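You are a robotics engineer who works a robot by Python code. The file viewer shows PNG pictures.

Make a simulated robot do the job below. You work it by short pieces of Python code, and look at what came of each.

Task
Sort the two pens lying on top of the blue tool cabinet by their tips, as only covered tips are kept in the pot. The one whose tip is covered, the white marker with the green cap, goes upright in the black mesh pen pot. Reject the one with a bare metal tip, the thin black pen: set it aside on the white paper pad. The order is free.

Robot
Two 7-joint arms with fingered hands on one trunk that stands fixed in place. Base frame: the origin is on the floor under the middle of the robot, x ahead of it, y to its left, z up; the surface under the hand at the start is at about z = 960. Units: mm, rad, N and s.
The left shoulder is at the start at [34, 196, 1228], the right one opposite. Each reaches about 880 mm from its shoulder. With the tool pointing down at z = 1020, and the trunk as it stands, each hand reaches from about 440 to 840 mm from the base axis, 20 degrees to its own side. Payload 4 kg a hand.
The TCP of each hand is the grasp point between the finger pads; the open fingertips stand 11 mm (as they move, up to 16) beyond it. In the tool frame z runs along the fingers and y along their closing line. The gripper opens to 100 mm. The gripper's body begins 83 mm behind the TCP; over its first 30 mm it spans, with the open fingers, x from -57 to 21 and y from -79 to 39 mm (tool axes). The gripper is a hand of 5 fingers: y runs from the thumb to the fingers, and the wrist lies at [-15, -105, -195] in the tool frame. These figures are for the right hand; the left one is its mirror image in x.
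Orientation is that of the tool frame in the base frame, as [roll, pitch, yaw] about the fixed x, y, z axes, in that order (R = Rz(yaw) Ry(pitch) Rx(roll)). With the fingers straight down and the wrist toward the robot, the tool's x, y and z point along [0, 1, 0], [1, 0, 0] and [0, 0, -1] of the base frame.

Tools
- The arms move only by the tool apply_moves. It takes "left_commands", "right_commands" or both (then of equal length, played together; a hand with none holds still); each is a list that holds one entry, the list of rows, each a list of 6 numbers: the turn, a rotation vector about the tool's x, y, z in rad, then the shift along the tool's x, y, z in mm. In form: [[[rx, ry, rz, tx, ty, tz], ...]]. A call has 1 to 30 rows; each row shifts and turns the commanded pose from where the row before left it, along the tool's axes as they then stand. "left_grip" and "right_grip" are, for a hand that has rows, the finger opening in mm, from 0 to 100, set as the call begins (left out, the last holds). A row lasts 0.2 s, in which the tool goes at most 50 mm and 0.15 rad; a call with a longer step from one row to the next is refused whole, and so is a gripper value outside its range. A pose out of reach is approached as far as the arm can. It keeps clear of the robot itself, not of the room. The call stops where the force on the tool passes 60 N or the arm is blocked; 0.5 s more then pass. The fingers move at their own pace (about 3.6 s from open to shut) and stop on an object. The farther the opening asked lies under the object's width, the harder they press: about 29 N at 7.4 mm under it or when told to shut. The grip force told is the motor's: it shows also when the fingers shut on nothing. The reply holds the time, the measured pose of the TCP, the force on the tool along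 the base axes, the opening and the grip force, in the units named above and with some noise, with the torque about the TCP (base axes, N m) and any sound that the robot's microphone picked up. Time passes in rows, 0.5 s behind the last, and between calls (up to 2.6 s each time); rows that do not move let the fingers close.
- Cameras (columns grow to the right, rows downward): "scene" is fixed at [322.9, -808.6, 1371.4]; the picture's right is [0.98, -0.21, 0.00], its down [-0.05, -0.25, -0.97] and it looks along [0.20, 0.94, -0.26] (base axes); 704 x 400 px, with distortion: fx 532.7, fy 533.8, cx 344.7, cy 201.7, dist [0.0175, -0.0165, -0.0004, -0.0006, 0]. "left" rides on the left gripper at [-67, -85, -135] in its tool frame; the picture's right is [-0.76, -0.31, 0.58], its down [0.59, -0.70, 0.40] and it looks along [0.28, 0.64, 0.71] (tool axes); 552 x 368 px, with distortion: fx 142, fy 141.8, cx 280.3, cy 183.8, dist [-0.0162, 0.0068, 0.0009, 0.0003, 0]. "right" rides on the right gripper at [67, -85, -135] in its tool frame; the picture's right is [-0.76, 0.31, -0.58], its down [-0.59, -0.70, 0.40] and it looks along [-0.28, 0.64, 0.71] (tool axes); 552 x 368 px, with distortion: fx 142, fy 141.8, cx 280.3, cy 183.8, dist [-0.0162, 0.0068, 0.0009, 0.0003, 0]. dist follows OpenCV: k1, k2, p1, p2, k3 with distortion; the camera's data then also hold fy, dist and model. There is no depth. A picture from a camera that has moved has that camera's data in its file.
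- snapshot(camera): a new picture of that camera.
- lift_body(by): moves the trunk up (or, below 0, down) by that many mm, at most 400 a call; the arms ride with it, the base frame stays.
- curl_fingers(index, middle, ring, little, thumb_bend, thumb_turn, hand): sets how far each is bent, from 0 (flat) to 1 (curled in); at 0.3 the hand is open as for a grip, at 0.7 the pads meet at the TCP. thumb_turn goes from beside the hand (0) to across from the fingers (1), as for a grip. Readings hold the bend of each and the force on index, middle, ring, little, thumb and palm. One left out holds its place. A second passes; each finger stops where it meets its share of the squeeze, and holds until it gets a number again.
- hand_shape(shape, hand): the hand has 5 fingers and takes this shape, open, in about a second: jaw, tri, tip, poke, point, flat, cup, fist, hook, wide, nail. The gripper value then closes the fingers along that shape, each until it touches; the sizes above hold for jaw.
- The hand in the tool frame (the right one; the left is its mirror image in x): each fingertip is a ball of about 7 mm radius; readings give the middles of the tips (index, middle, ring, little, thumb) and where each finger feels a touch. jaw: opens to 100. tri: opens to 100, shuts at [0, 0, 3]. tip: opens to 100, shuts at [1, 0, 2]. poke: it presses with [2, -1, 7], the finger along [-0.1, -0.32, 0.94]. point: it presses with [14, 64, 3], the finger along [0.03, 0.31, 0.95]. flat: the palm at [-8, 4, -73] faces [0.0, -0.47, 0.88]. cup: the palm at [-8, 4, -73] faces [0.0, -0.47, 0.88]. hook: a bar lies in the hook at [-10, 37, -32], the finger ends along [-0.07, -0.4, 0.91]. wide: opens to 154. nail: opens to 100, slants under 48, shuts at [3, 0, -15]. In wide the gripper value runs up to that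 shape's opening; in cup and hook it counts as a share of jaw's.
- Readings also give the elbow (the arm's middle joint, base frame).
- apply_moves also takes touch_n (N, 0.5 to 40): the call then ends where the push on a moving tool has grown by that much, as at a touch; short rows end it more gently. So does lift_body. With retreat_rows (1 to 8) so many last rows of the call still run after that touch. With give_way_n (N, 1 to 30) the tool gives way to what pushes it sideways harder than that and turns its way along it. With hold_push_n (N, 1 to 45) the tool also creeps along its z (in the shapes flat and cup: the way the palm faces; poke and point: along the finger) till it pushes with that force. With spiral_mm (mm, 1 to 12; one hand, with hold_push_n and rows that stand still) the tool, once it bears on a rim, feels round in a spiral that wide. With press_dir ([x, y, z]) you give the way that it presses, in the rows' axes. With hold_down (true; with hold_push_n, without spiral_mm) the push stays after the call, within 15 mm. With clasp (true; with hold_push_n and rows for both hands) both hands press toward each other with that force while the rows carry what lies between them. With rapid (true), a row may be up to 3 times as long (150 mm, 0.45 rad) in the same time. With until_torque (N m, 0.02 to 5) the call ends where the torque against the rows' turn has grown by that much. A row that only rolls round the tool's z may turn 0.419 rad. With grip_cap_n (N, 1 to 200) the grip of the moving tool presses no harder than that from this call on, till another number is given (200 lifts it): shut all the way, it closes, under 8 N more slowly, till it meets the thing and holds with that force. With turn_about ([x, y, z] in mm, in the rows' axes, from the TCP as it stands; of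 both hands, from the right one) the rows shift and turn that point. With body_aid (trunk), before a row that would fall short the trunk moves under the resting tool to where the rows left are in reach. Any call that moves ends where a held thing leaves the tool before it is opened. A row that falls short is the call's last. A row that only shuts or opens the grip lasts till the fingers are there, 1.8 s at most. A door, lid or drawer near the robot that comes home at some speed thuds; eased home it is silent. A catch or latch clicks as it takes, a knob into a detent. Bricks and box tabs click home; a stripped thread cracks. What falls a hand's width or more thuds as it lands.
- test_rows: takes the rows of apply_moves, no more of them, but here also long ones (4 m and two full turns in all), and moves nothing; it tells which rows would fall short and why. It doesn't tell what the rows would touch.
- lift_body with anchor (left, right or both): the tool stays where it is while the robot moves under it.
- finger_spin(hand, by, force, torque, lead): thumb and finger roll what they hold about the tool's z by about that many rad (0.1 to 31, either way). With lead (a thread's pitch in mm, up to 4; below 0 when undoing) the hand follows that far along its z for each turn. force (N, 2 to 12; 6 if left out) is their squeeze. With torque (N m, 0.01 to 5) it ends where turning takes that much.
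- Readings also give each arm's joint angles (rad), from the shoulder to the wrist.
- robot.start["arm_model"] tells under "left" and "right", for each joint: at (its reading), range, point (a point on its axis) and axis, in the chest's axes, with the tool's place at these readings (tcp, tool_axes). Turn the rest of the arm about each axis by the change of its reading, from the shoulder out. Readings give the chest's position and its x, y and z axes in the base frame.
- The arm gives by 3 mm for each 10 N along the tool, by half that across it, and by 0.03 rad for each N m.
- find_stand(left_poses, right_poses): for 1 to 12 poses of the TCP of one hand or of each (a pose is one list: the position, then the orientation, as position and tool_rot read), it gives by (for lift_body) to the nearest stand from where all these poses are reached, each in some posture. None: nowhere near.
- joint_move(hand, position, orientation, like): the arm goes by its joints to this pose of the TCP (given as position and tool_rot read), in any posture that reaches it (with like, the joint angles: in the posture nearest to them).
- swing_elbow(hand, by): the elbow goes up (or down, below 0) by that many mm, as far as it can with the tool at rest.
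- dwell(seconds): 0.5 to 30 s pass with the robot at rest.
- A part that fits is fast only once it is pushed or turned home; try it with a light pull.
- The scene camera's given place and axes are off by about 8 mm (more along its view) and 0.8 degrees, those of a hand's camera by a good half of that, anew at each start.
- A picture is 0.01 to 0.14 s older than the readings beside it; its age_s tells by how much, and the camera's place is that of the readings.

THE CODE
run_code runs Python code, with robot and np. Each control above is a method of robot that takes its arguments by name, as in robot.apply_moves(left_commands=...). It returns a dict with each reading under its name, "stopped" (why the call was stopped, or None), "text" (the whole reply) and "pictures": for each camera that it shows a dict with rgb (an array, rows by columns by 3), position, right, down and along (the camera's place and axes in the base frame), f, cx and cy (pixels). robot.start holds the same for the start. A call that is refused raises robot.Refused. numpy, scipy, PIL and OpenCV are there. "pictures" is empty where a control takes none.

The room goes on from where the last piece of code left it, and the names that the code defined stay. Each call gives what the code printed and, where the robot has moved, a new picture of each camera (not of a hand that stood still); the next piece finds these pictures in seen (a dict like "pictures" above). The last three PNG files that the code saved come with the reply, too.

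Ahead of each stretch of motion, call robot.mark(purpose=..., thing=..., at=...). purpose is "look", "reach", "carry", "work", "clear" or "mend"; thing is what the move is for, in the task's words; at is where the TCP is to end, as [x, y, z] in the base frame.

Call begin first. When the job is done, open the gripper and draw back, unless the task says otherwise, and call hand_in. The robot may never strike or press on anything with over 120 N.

Request:
begin()

```text
The code runs in /workdir/runs/start0.
t: 0.0
left_position: [488.8, 233.7, 1299.3]
left_tool_rot: [-3.141, -0.002, 1.571]
left_wrist_force: [0.0, 0.0, 0.2]
left_wrist_torque: [0.02, 0.01, 0.03]
left_grip_width: 99.9
left_finger_force: 0.1
left_shape: jaw
left_bend: [0.3, 0.3, 0.3, 0.3, 0.3, 0.98]
left_finger forces: [0.0, 0.0, 0.0, 0.0, 0.0, 0.0]
left_fingertips: [[-6.4, 54.9, -0.2], [10.9, 56.5, 3.8], [28.2, 57.8, -0.1], [42.1, 52.9, -21.0], [0.3, -57.4, 3.0]]
left_joint angles: [1.648, 0.827, -0.73, 1.868, 1.258, -2.011, 0.796]
left_elbow: [279.3, 434.9, 1259.7]
right_position: [569.2, -250.2, 1276.7]
right_tool_rot: [-3.141, -0.001, 1.571]
right_wrist_force: [-0.4, -0.4, -0.5]
right_wrist_torque: [0.0, -0.01, 0.0]
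right_grip_width: 99.9
right_finger_force: 0.0
right_shape: jaw
right_bend: [0.3, 0.3, 0.3, 0.3, 0.3, 0.98]
right_finger forces: [0.1, 0.0, 0.0, 0.1, 0.0, 0.1]
right_fingertips: [[6.2, 55.2, 0.0], [-11.0, 57.5, 4.5], [-27.8, 57.6, -0.7], [-42.7, 52.9, -21.2], [0.1, -58.4, 3.3]]
right_joint angles: [1.482, 0.639, -0.538, 1.621, 0.927, -2.007, 0.508]
right_elbow: [317.6, -389.8, 1216.8]
trunk travel left (down, up): [-426.0, 321.0]
chest position: [13.8, -0.3, 1229.1]
chest axes: [[0.9989, 0.0, -0.0462], [0.0, 1.0, 0.0], [0.0462, 0.0, 0.9989]]
at 0 s; pictures: scene, right, left
```

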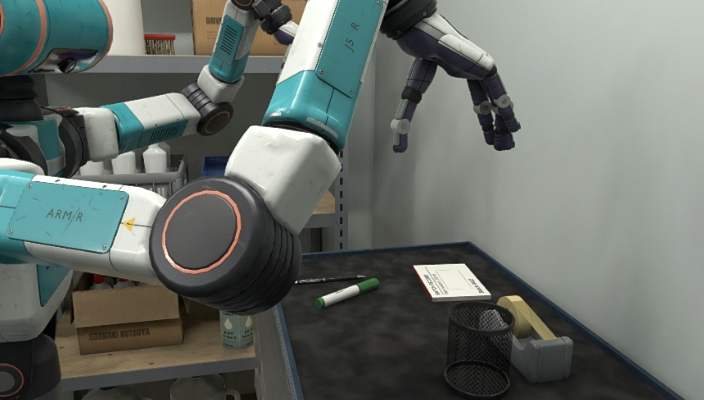

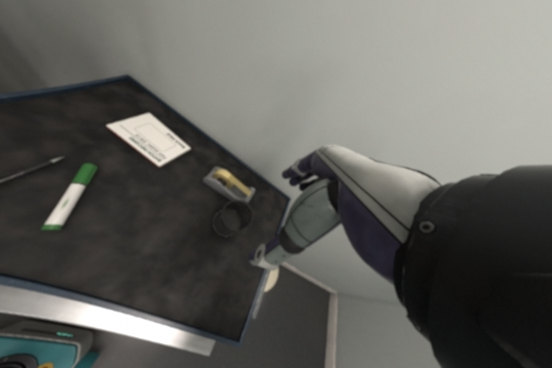

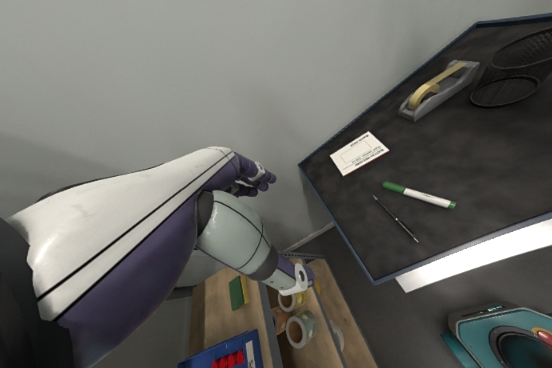

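```python
import cv2, json
from PIL import Image
S=robot.start
print(S.keys())
for k,p in S['pictures'].items():
    print(k,{a:b for a,b in p.items() if a!='rgb'})
print(json.dumps(S['arm_model'],default=str))
def crop(p,x0,y0,x1,y1,s,name):
    im=p['rgb'][y0:y1,x0:x1]
    im=cv2.resize(im,None,fx=s,fy=s,interpolation=cv2.INTER_CUBIC)
    Image.fromarray(im).save(name)
P0=S['pictures']
crop(P0['scene'],270,230,620,400,4,'a.png')
crop(P0['left'],310,110,480,260,7,'b.png')
crop(P0['right'],0,90,280,260,5,'c.png')
```

```text
dict_keys(['stopped', 'text', 't', 'left_position', 'left_tool_rot', 'left_wrist_force', 'left_wrist_torque', 'left_grip_width', 'left_finger_force', 'left_shape', 'left_bend', 'left_finger forces', 'left_fingertips', 'left_joint angles', 'left_elbow', 'right_position', 'right_tool_rot', 'right_wrist_force', 'right_wrist_torque', 'right_grip_width', 'right_finger_force', 'right_shape', 'right_bend', 'right_finger forces', 'right_fingertips', 'right_joint angles', 'right_elbow', 'trunk travel left (down, up)', 'chest position', 'chest axes', 'pictures', 'arm_model'])
scene {'position': array([ 322.9, -808.6, 1371.4]), 'right': array([ 0.9773, -0.2119,  0.    ]), 'down': array([-0.0546, -0.2516, -0.9663]), 'along': array([ 0.2048,  0.9443, -0.2575]), 'f': 532.7, 'cx': 344.7, 'cy': 201.7, 'fy': 533.8, 'dist': array([ 0.0175, -0.0165, -0.0004, -0.0006,  0.    ]), 'model': 'radial', 'age_s': 0.025}
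right {'position': array([ 483.9, -183.5, 1411.6]), 'right': array([ 0.3077, -0.7564,  0.5772]), 'down': array([-0.7036, -0.5893, -0.3972]), 'along': array([ 0.6406, -0.2838, -0.7135]), 'f': 142.0, 'cx': 280.3, 'cy': 183.8, 'fy': 141.8, 'dist': array([-0.0162,  0.0068,  0.0009,  0.0003,  0.    ]), 'model': 'radial', 'age_s': 0.02}
left {'position': array([ 403.6,  164.7, 1433.4]), 'right': array([-0.3063, -0.7583, -0.5755]), 'down': array([-0.7046,  0.5871, -0.3984]), 'along': array([ 0.6399,  0.2835, -0.7142]), 'f': 142.0, 'cx': 280.3, 'cy': 183.8, 'fy': 141.8, 'dist': array([-0.0162,  0.0068,  0.0009,  0.0003,  0.    ]), 'model': 'radial', 'age_s': 0.031}
{"left": {"at": [1.64794, 0.82781, -0.73042, 1.8668, 1.25856, -2.0101, 0.79622], "range": [[-1.15192, 2.96706], [-0.40143, 2.56563], [-2.56563, 2.56563], [0.03491, 2.51327], [-2.86234, 2.86234], [-2.00713, 2.00713], [-3.00197, 3.00197]], "point": [[19.5, 125.2, 0.3], [19.5, 196.2, 0.3], [88.9, 272.0, 5.7], [264.1, 435.2, 42.0], [309.5, 387.1, 124.6], [356.2, 247.8, 282.2], [391.3, 247.8, 239.9]], "axis": [[0.0, -1.0, 0.0], [-0.0775, 0.0, 0.997], [-0.6745, -0.7364, -0.0524], [0.5986, -0.5039, -0.6227], [-0.2166, 0.6465, -0.7315], [-0.55, -0.6999, -0.4557], [-0.6379, -0.0002, 0.7701]], "slides": [false, false, false, false, false, false, false], "tcp": [470.2, 232.8, 92.3], "tool_axes": [[-0.0006, 1.0, -0.0002], [0.9989, 0.0006, 0.046], [0.046, -0.0002, -0.9989]]}, "right": {"at": [1.48213, 0.63897, -0.53791, 1.62124, 0.92712, -2.00783, 0.50789], "range": [[-1.15192, 2.96706], [-0.40143, 2.56563], [-2.56563, 2.56563], [0.03491, 2.51327], [-2.86234, 2.86234], [-2.00713, 2.00713], [-3.00197, 3.00197]], "point": [[19.5, -125.2, 0.3], [19.5, -196.2, 0.3], [101.8, -257.6, -7.0], [305.4, -388.4, 1.2], [364.7, -361.2, 84.6], [437.8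, -266.2, 263.6], [472.9, -266.2, 221.2]], "axis": [[0.0, -1.0, 0.0], [-0.0882, 0.0, -0.9961], [0.7996, -0.5964, -0.0708], [-0.465, -0.6893, 0.5555], [0.3392, 0.4409, 0.831], [0.375, -0.8735, 0.3103], [0.638, 0.0004, -0.77]], "slides": [false, false, false, false, false, false, false], "tcp": [551.9, -251.1, 73.7], "tool_axes": [[-0.0006, 1.0, 0.0], [0.9989, 0.0006, 0.0462], [0.0462, 0.0, -0.9989]]}}
at 0 s; pictures: a.png, b.png, c.png
```

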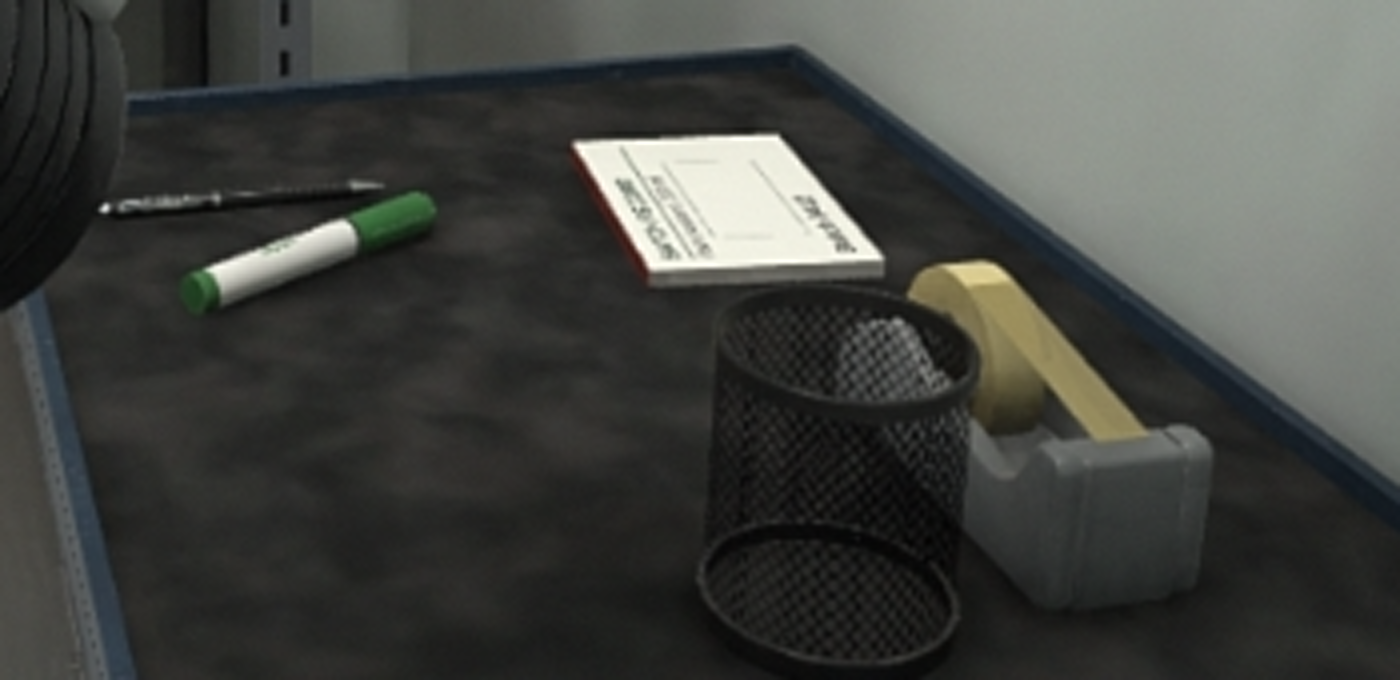

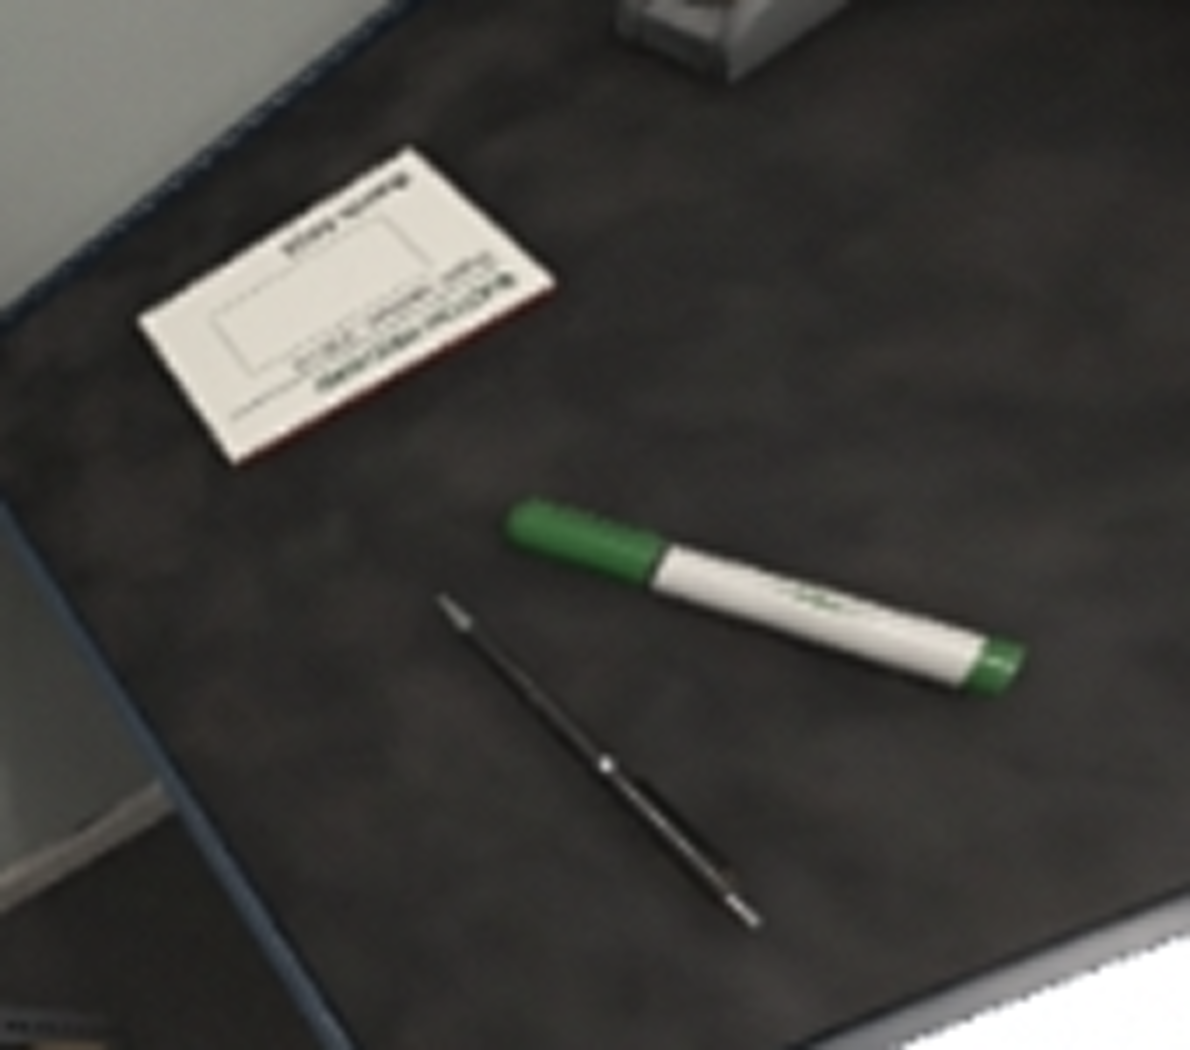

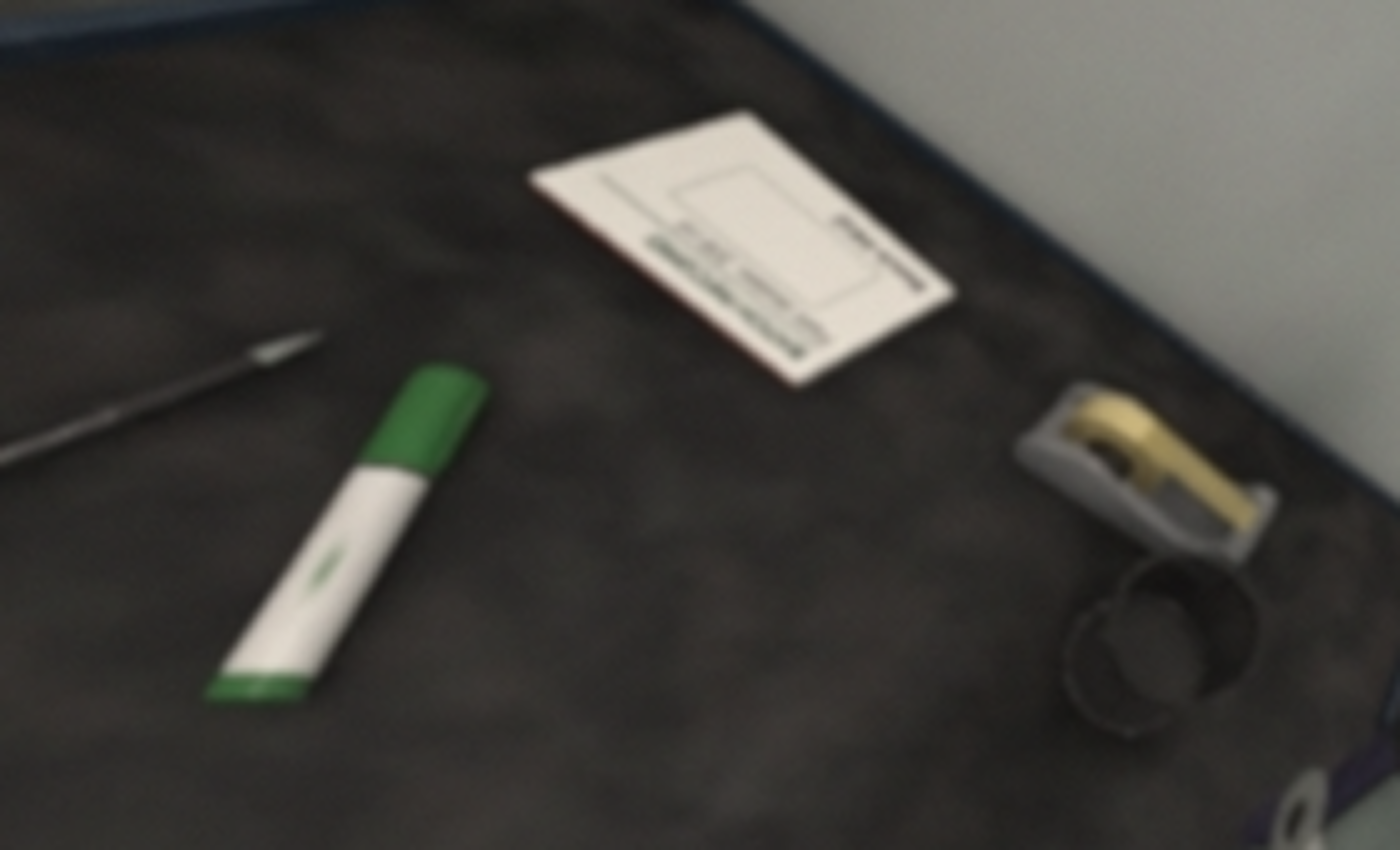

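```python
from scipy.spatial.transform import Rotation as Rot
from scipy.optimize import least_squares
np.set_printoptions(precision=1,suppress=True,linewidth=150)
def Kmat(p): return np.array([[p['f'],0,p['cx']],[0,p['fy'],p['cy']],[0,0,1]])
def Rcam(p):
    M=np.array([p['right'],p['down'],p['along']]).T
    u,_,v=np.linalg.svd(M); return u@v
def ray(p,uv):
    n=cv2.undistortPointsIter(np.array([[uv]],float),Kmat(p),np.array(p['dist']),None,None,(3,100,1e-9))[0,0]
    d=Rcam(p)@np.array([n[0],n[1],1]); return np.array(p['position'],float),d/np.linalg.norm(d)
def proj(p,X):
    X=np.atleast_2d(np.array(X,float))
    c=(X-p['position'])@Rcam(p)
    return cv2.projectPoints(c,np.zeros(3),np.zeros(3),Kmat(p),np.array(p['dist']))[0][:,0]
def onz(p,uv,z):
    o,d=ray(p,uv); return o+d*(z-o[2])/d[2]
def tri(obs):
    A=np.zeros((3,3));b=np.zeros(3)
    rs=[ray(p,uv) for p,uv in obs]
    for o,d in rs:
        M=np.eye(3)-np.outer(d,d);A+=M;b+=M@o
    X=np.linalg.solve(A,b)
    return X,[round(float(np.linalg.norm(np.cross(X-o,d))),1) for o,d in rs]
sa=lambda x,y:(270+(x+.5)/4-.5,230+(y+.5)/4-.5)
lb=lambda x,y:(310+(x+.5)/7-.5,110+(y+.5)/7-.5)
rc=lambda x,y:(0+(x+.5)/5-.5,90+(y+.5)/5-.5)
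F={
'pad1':dict(scene=sa(572,142),left=lb(234,464),right=rc(528,178)),
'pad2':dict(scene=sa(778,134),left=lb(137,319),right=rc(748,110)),
'pad3':dict(scene=sa(884,259),left=lb(411,146),right=rc(958,293)),
'pad4':dict(scene=sa(650,270),left=lb(557,283),right=rc(797,386)),
'pentip':dict(scene=sa(386,186),left=lb(439,594),right=rc(325,333)),
'penend':dict(scene=sa(99,210),left=lb(759,925)),
'penmid':dict(scene=sa(215,198),left=lb(606,764),right=rc(112,415)),
'capline':dict(scene=sa(352,234),left=lb(661,565),right=rc(394,470)),
'plugline':dict(scene=sa(212,287),left=lb(974,662),right=rc(270,676)),
'corner':dict(scene=sa(795,46),left=(299,164),right=(128,75)),
}
for k,v in F.items():
    print(k,*tri([(P0[c],uv) for c,uv in v.items()]),[onz(P0[c],uv,965)[:2] for c,uv in v.items()])
def cropg(p,x0,y0,x1,y1,s,name,g=0.55):
    im=(255*(p['rgb'][y0:y1,x0:x1]/255.)**g).astype(np.uint8)
    im=cv2.resize(im,None,fx=s,fy=s,interpolation=cv2.INTER_CUBIC)
    Image.fromarray(im).save(name)
cropg(P0['scene'],430,285,590,400,8,'a.png')
cropg(P0['left'],390,10,552,130,8,'b.png')
cropg(P0['right'],190,155,300,255,10,'c.png')
```

```text
pad1 [666.  124.  980.6] [3.7, 1.9, 5.4] [array([675.4, 160.2]), array([672.8, 122.5]), array([678.6, 135.7])]
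pad2 [770.9 112.6 982.5] [5.2, 0.5, 5.3] [array([783.2, 148.2]), array([784.9, 110.1]), array([789.2, 126.3])]
pad3 [751.9 -34.8 984. ] [5.0, 1.4, 4.3] [array([765.3,  -3. ]), array([767.5, -44.8]), array([769.1, -26.6])]
pad4 [648.9 -22.6 982. ] [3.3, 2.1, 5.0] [array([658.6,   8.3]), array([656.2, -30.7]), array([660.9, -14.5])]
pentip [565.3  97.7 977. ] [4.4, 3.5, 7.6] [array([568. , 124.8]), array([565.9,  95.1]), array([575.6, 106.7])]
penend [422.2  96.  977.9] [2.5, 2.5] [array([428.1, 125.7]), array([420.2,  94.3])]
penmid [493.3  97.8 977.6] [14.1, 13.8, 27.6] [array([484.2, 128. ]), array([481.6,  93.9]), array([522.1, 107.6])]
capline [532.4  36.9 982.9] [2.9, 5.5, 8.2] [array([538.6,  73.6]), array([531.9,  30.2]), array([542.8,  48.8])]
plugline [463.   -0.2 981.3] [2.7, 6.2, 8.7] [array([466. ,  32.5]), array([459.1,  -8.2]), array([471.1,   8.8])]
corner [831.7 226.9 984.4] [3.9, 0.9, 4.8] [array([851.3, 274.8]), array([848.9, 229.5]), array([853.7, 246.8])]
at 0 s; pictures: a.png, b.png, c.png
```

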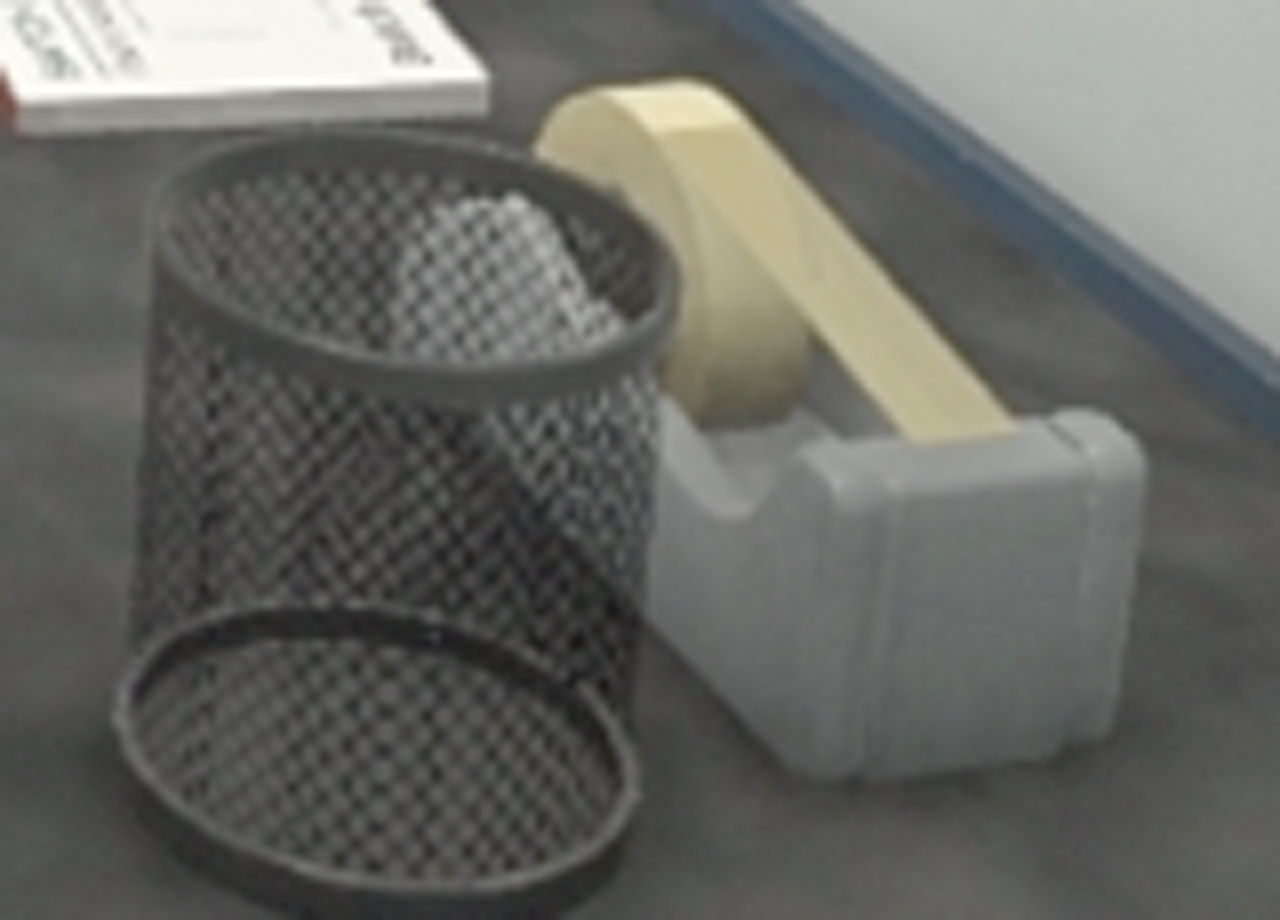

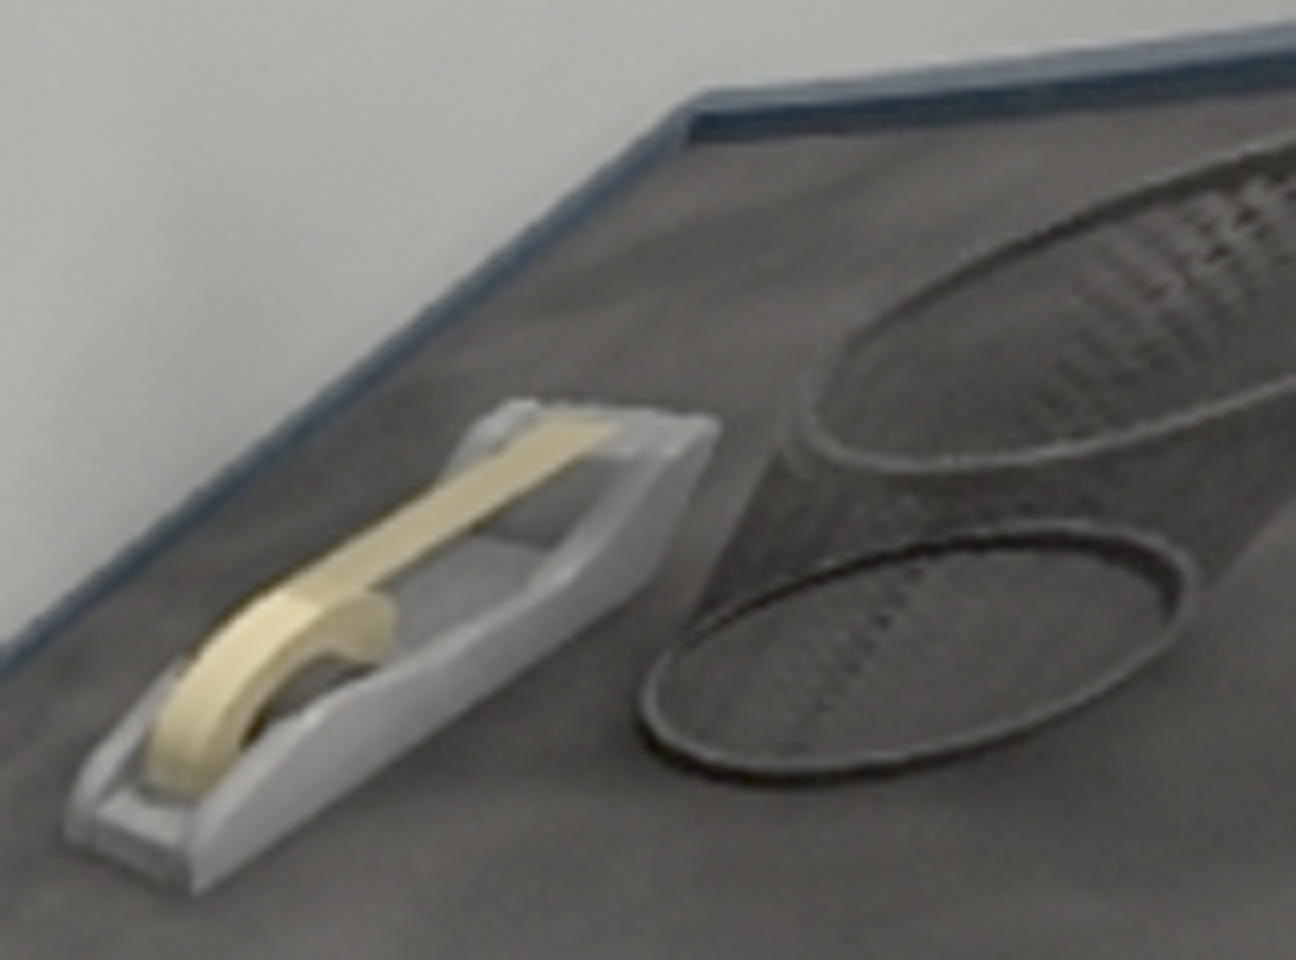

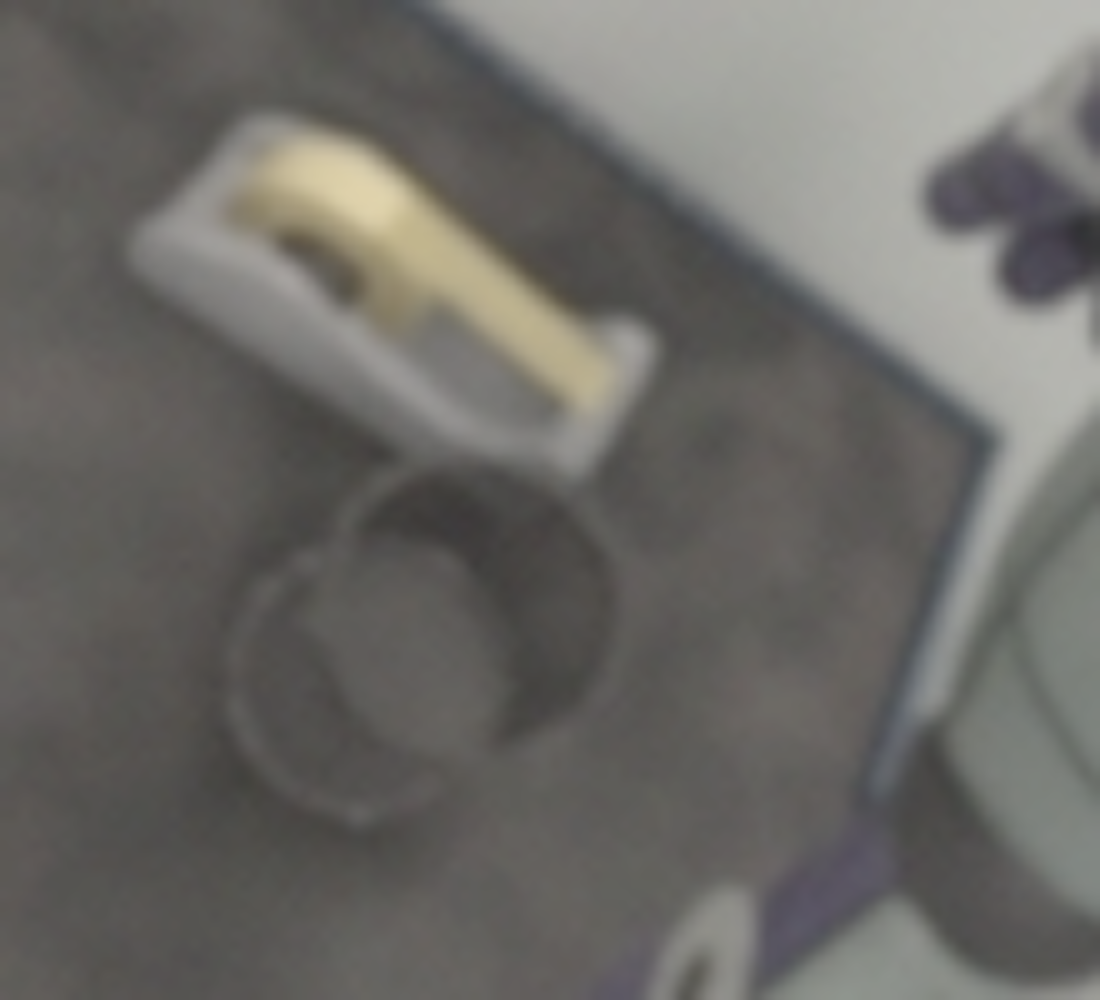

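```python
def Rm(rpy): return Rot.from_euler('xyz',rpy).as_matrix()
def tipsw(r,h): return np.array(r[h+'_position'])+np.array(r[h+'_fingertips'])@Rm(r[h+'_tool_rot']).T
def show(p,box,s,name,pts=None,g=0.7,balls=None,lines=None):
    x0,y0,x1,y1=box
    im=(255*(p['rgb'][y0:y1,x0:x1]/255.)**g).astype(np.uint8)
    im=cv2.resize(im,None,fx=s,fy=s,interpolation=cv2.INTER_CUBIC)
    f=lambda uv:(int(round((uv[0]-x0+.5)*s-.5)),int(round((uv[1]-y0+.5)*s-.5)))
    if pts is not None:
        for uv in proj(p,pts): cv2.circle(im,f(uv),2,(255,0,0),-1)
    if balls is not None:
        for X in balls:
            d=X-p['position'];d=d/np.linalg.norm(d);a=np.cross(d,[0.1,0.2,1]);a/=np.linalg.norm(a);b=np.cross(d,a)
            c=[X+7*(np.cos(t)*a+np.sin(t)*b) for t in np.linspace(0,6.2832,40)]
            cv2.polylines(im,[np.array([f(u) for u in proj(p,c)])],True,(255,0,0),1)
            cv2.circle(im,f(proj(p,X)[0]),2,(255,0,0),-1)
    if lines is not None:
        for L in lines: cv2.polylines(im,[np.array([f(u) for u in proj(p,L)])],False,(255,255,0),1)
    Image.fromarray(im).save(name)
show(P0['scene'],(370,0,540,170),6,'a.png',balls=tipsw(S,'right'))
show(P0['left'],(190,130,340,310),6,'b.png',balls=tipsw(S,'left'))
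show(P0['right'],(230,130,380,300),6,'c.png',balls=tipsw(S,'right'))
print(proj(P0['scene'],tipsw(S,'right')),proj(P0['left'],tipsw(S,'left')),proj(P0['right'],tipsw(S,'right')))
```

```text
[[495.4 143.9]
 [504.2 150. ]
 [512.2 147.8]
 [516.9 131. ]
 [403.5 151. ]] [[271.  177.8]
 [263.8 185.1]
 [253.6 190.2]
 [236.9 192.9]
 [298.9 262.9]] [[288.1 177.1]
 [295.1 184.3]
 [305.5 189.4]
 [322.4 192.6]
 [258.2 262.7]]
at 0 s; pictures: a.png, b.png, c.png
```

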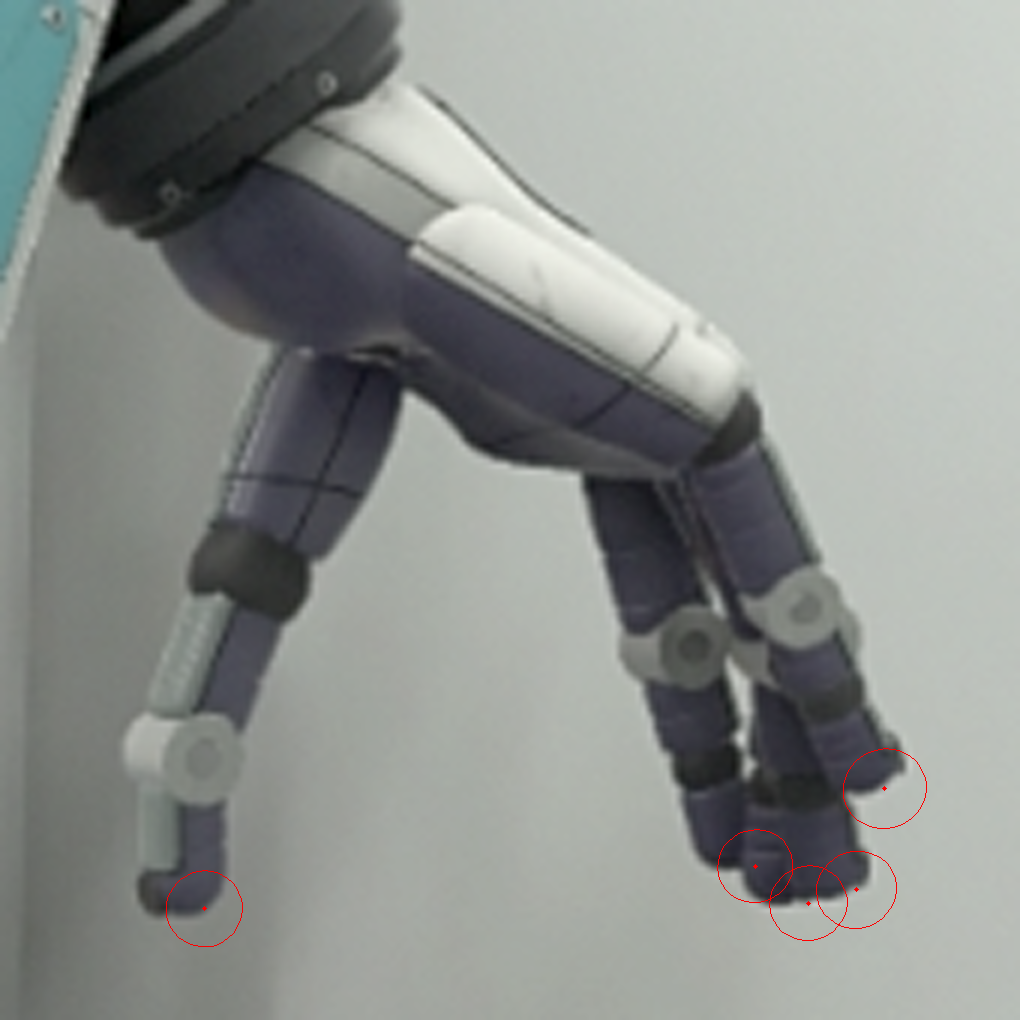

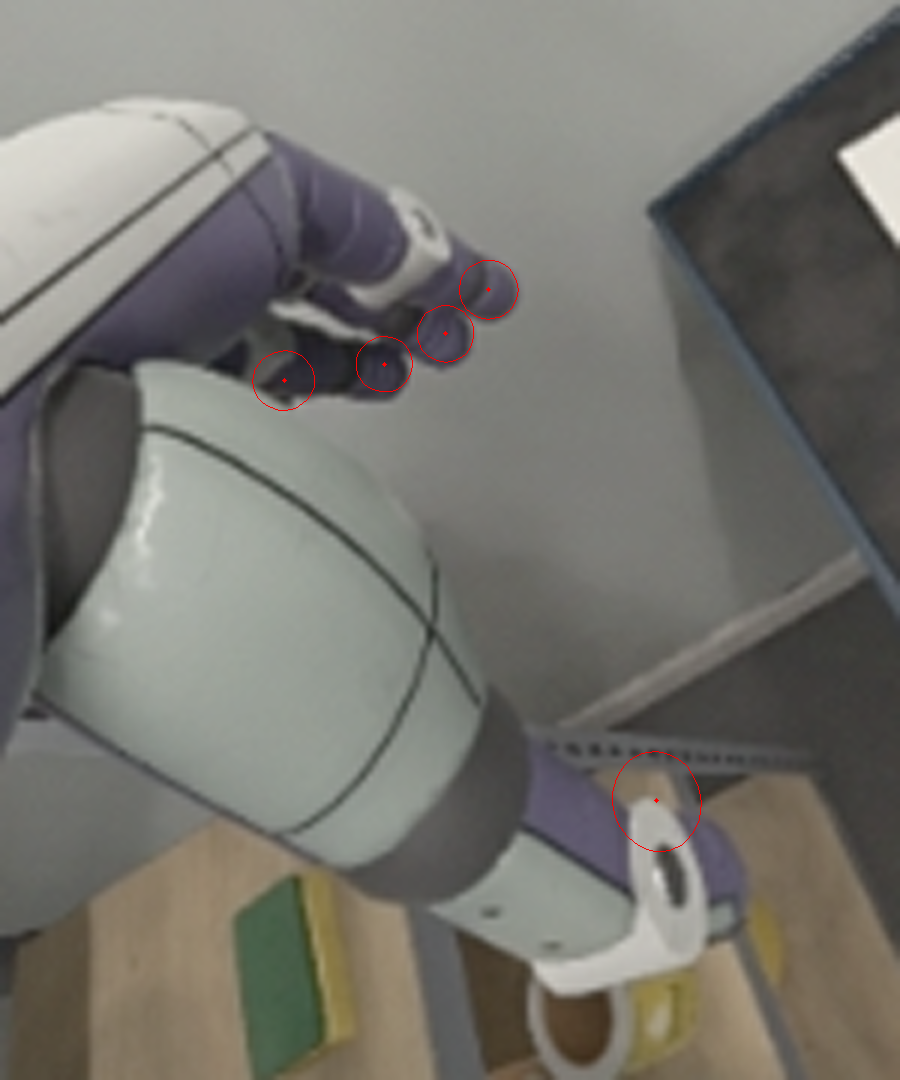

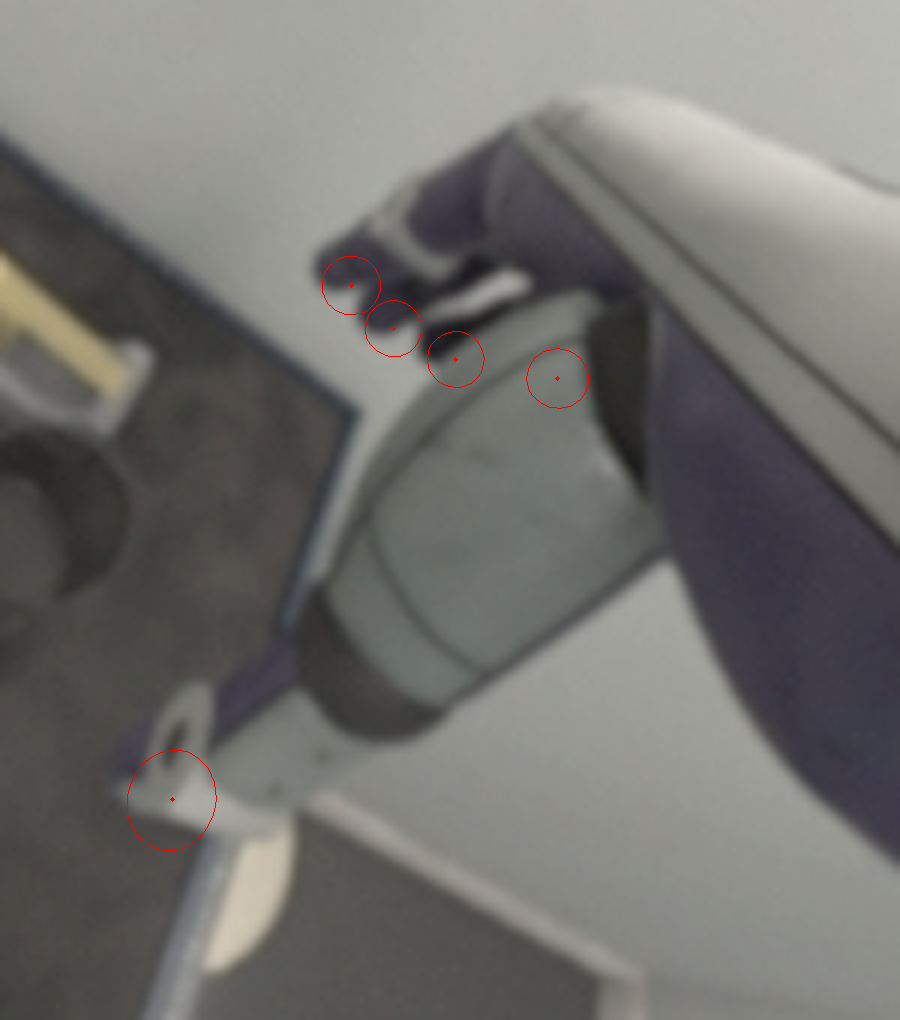

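```python
def cp(x0,y0,s): return lambda x,y:(x0+(x+.5)/s-.5,y0+(y+.5)/s-.5)
def corr(p,d):
    R=Rcam(p);q=dict(p);q['position']=np.array(p['position'])+R@d[:3]
    R2=R@Rot.from_rotvec(d[3:]/1000).as_matrix()
    q['right'],q['down'],q['along']=R2.T;return q
s6=cp(370,0,6);l6=cp(190,130,6);r6=cp(230,130,6)
s8=cp(430,285,8);l8=cp(390,10,8);r10=cp(190,155,10)
VIEWS={'s0':('scene',P0['scene']),'l0':('left',P0['left']),'r0':('right',P0['right'])}
nm={'scene':'s0','left':'l0','right':'r0'}
PTS={k:{nm[c]:uv for c,uv in v.items()} for k,v in F.items()}
del PTS['penmid']
PTS['corner2']={'l0':l8(700,92),'r0':r10(1003,435)}
PTS['tapeA']={'s0':s8(912,443),'l0':l8(622,424),'r0':r10(580,415)}
PTS['tapeB']={'s0':s8(1020,430),'l0':l8(548,418),'r0':r10(618,372)}
tr=tipsw(S,'right');tl=tipsw(S,'left')
KNOWN=[('s0',tr[4],s6(185,878),1.5),('s0',tr[0],s6(728,832),1.5),('s0',tr[1],s6(785,868),1.5),('s0',tr[2],s6(828,860),1.5),('s0',tr[3],s6(865,755),1.5),
('l0',tl[0],l6(489,290),1),('l0',tl[1],l6(446,338),1),('l0',tl[2],l6(380,372),1),('l0',tl[4],l6(700,875),2),
('r0',tr[0],r6(342,262),1),('r0',tr[1],r6(385,305),1),('r0',tr[4],r6(157,760),2)]
MIR=[(l6(672,877),r6(178,740)),(l6(491,912),r6(326,754)),(l6(553,946),r6(276,790)),(l6(430,627),r6(370,513))]
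CIRC={'top':[('s0',s8(*u)) for u in [(158,215),(220,155),(350,130),(500,150),(620,205),(672,275),(620,345),(480,372),(330,350),(215,295)]]+
 [('l0',l8(*u)) for u in [(810,410),(850,330),(1000,245),(1200,165),(870,462),(1000,462),(1150,428),(1280,385)]]+
 [('r0',r10(*u)) for u in [(345,520),(400,470),(590,520),(618,610),(590,695),(520,745)]],
 'bot':[('s0',s8(*u)) for u in [(122,712),(180,635),(320,602),(480,632),(590,700),(632,785),(570,865),(440,888),(290,858),(170,785)]]+
 [('l0',l8(*u)) for u in [(645,705),(700,625),(850,555),(1030,522),(1150,540),(1190,590),(1120,675),(950,750),(790,770),(690,752)]]+
 [('r0',r10(*u)) for u in [(232,670),(255,595),(320,550),(260,770),(355,820),(430,795)]]}
ci={'scene':0,'left':1,'right':2}
def BA(extra=None,verbose=True):
    keys=list(PTS)
    X0=[tri([(VIEWS[v][1],uv) for v,uv in PTS[k].items()])[0] for k in keys]
    M0=[]
    Rr=Rm(S['right_tool_rot']);Rl=Rm(S['left_tool_rot'])
    for a,b in MIR:
        o,d=ray(P0['right'],b);M0.append(Rr.T@(o+d*110-S['right_position']))
    x0=np.r_[np.zeros(18),np.ravel(X0),np.ravel(M0),[620,-250,1060,980,42,42],980]
    def res(x):
        D=x[:18].reshape(3,6);X=dict(zip(keys,x[18:18+3*len(keys)].reshape(-1,3)));M=x[18+3*len(keys):-7].reshape(-1,3);C=x[-7:-1];zp=x[-1]
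        V={v:corr(p,D[ci[c]]) for v,(c,p) in VIEWS.items()}
        r=[D[0]/[6,6,10,10,10,10],D[1]/[4,4,5,6,6,6],D[2]/[4,4,5,6,6,6]]
        for k in keys:
            for v,uv in PTS[k].items(): r.append((proj(V[v],X[k])[0]-uv)/(0.4 if k[:3]=='pad' else 0.8))
        for v,Xk,uv,s in KNOWN: r.append((proj(V[v],Xk)[0]-uv)/s)
        for m,(a,b) in zip(M,MIR):
            r.append((proj(V['r0'],S['right_position']+Rr@m)[0]-b)/1.0)
            r.append((proj(V['l0'],S['left_position']+Rl@(m*[-1,1,1]))[0]-a)/1.0)
        for n,z,rad in (('top',C[2],C[4]),('bot',C[3],C[5])):
            r.append([(np.linalg.norm(onz(V[v],uv,z)[:2]-C[:2])-rad)/1.5 for v,uv in CIRC[n]])
        r.append([(X['pad%d'%i][2]-zp)/0.3 for i in (1,2,3,4)])
        r.append([(X['corner'][2]-X['corner2'][2])/0.5,(X['pentip'][2]-X['penend'][2])/1])
        if extra: r.append(extra(X,C,zp))
        return np.concatenate([np.ravel(a) for a in r])
    s=least_squares(res,x0,loss='soft_l1');x=s.x
    D=x[:18].reshape(3,6);X=dict(zip(keys,x[18:18+3*len(keys)].reshape(-1,3)))
    if verbose:
        sd=np.sqrt(np.diag(np.linalg.pinv(s.jac.T@s.jac)))
        print('cost',s.cost,len(s.fun));print(D)
        for i,k in enumerate(keys): print(k,X[k],sd[18+3*i:21+3*i])
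        print('pot',x[-7:-1],sd[-7:-1],'pad z',x[-1])
    return D,X,x[-7:-1]
D,X,C=BA()
```

```text
cost 21.580055999347344 182
[[-3.8  6.  -7.9 -2.   9.7 -2.4]
 [-1.5 -1.6 17.2 -5.2  0.2 10.1]
 [ 2.8  4.5 -1.7 -2.1 -2.9 -0.7]]
pad1 [673.4 131.2 967.1] [2.  1.5 2.6]
pad2 [780.8 119.8 967.1] [2.5 1.7 2.6]
pad3 [761.6 -29.7 967.2] [2.2 1.5 2.5]
pad4 [656.2 -17.5 967. ] [1.8 1.4 2.5]
pentip [570.7 104.5 963.5] [2.  1.8 3. ]
penend [429.9 104.1 963.6] [2.1 2.1 3. ]
capline [537.1  43.2 968.7] [1.8 1.7 2.9]
plugline [466.3   5.1 967.1] [1.7 1.5 2.8]
corner [844.4 237.4 969.7] [4.3 4.2 4. ]
corner2 [ 844.2 -430.3  969.7] [4.4 4.8 4. ]
tapeA [ 711.1 -262.3 1013.5] [1.9 1.8 2.2]
tapeB [ 730.9 -262.4 1013.4] [2.  1.8 2.2]
pot [ 623.5 -254.4 1054.5  966.1   39.5   40.6] [1.4 1.4 1.7 2.3 0.4 0.4] pad z 967.0790417347106
at 0 s; pictures: none, as the robot has not moved
```

```python
V={v:corr(p,D[ci[c]]) for v,(c,p) in VIEWS.items()}
u=X['capline']-X['plugline'];u[2]=0;u/=np.linalg.norm(u);print(np.degrees(np.arctan2(u[1],u[0])))
def cyl(a,b,r,n=24):
    d=(b-a)/np.linalg.norm(b-a);e=np.cross(d,[0.01,0.02,1]);e/=np.linalg.norm(e);f=np.cross(d,e)
    T=np.linspace(0,2*np.pi,n)
    return [np.array([c+r*(np.cos(t)*e+np.sin(t)*f) for t in T]) for c in (a,b)]
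L=cyl(X['capline'],X['capline']+42*u,9.5)+cyl(X['plugline']-8*u,X['plugline'],8.5)
show(V['s0'],(285,265,395,320),12,'a.png',lines=L)
show(V['l0'],(365,170,465,250),12,'b.png',lines=L)
show(V['r0'],(20,150,120,245),10,'c.png',lines=L)
def Rdown(yaw,a=0): return Rm([np.pi,0,np.radians(yaw)])@Rot.from_rotvec([0,np.radians(a),0]).as_matrix()
def rel(p0,R0,p1,R1): return list(map(float,np.r_[Rot.from_matrix(R0.T@R1).as_rotvec(),R0.T@(np.array(p1,float)-p0)]))
def pose(r,h): return np.array(r[h+'_position'],float),Rm(r[h+'_tool_rot'])
def longrows(p,R,W):
    rows=[]
    for q,Q in W: rows.append(rel(p,R,q,Q));p,R=np.array(q,float),Q
    return rows
def test(r,h,W):
    t=robot.test_rows(**{h+'_commands':[longrows(*pose(r,h),W)]});print(t['text']);return t
test(S,'left',[([500,104,1040],Rdown(0)),([500,104,966],Rdown(0)),([500,104,1030],Rdown(0)),([718,51,1030],Rdown(55)),([718,51,972],Rdown(55))])
test(S,'right',[([555,52,1050],Rdown(28,-15)),([555,52,970],Rdown(28,-15)),([555,52,1100],Rdown(28,-15)),([623,-254,1190],Rdown(0,-90+15)),([623,-254,1090],Rdown(0,-75))])
print(Rdown(0,-75),Rdown(28,-15))
```

```text
28.3005126306398
every row is in reach
left fingertips at the last pose, as now bent (base frame): [[759.0, 13.0, 973.0], [771.0, 26.0, 969.0], [781.0, 39.0, 973.0], [786.0, 54.0, 994.0], [670.0, 83.0, 970.0]]
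right hand would fall short: row 4, 5 (row 4: joint 3, 6 at its end (1 is at the shoulder); short by 240.0 mm and 0.855 rad; no clear posture reaches the last pose from here; with body_aid the robot looks for a place from which the rows are in reach)
right fingertips at the last pose, as now bent (base frame): [[624.0, -310.0, 1085.0], [616.0, -312.0, 1100.0], [616.0, -312.0, 1118.0], [632.0, -308.0, 1137.0], [620.0, -197.0, 1090.0]]
[[ 0.3  0.  -1. ]
 [-0.  -1.  -0. ]
 [-1.   0.  -0.3]] [[ 0.9  0.5 -0.2]
 [ 0.5 -0.9 -0.1]
 [-0.3  0.  -1. ]]
at 0 s; pictures: scene, a.png, b.png, c.png
```

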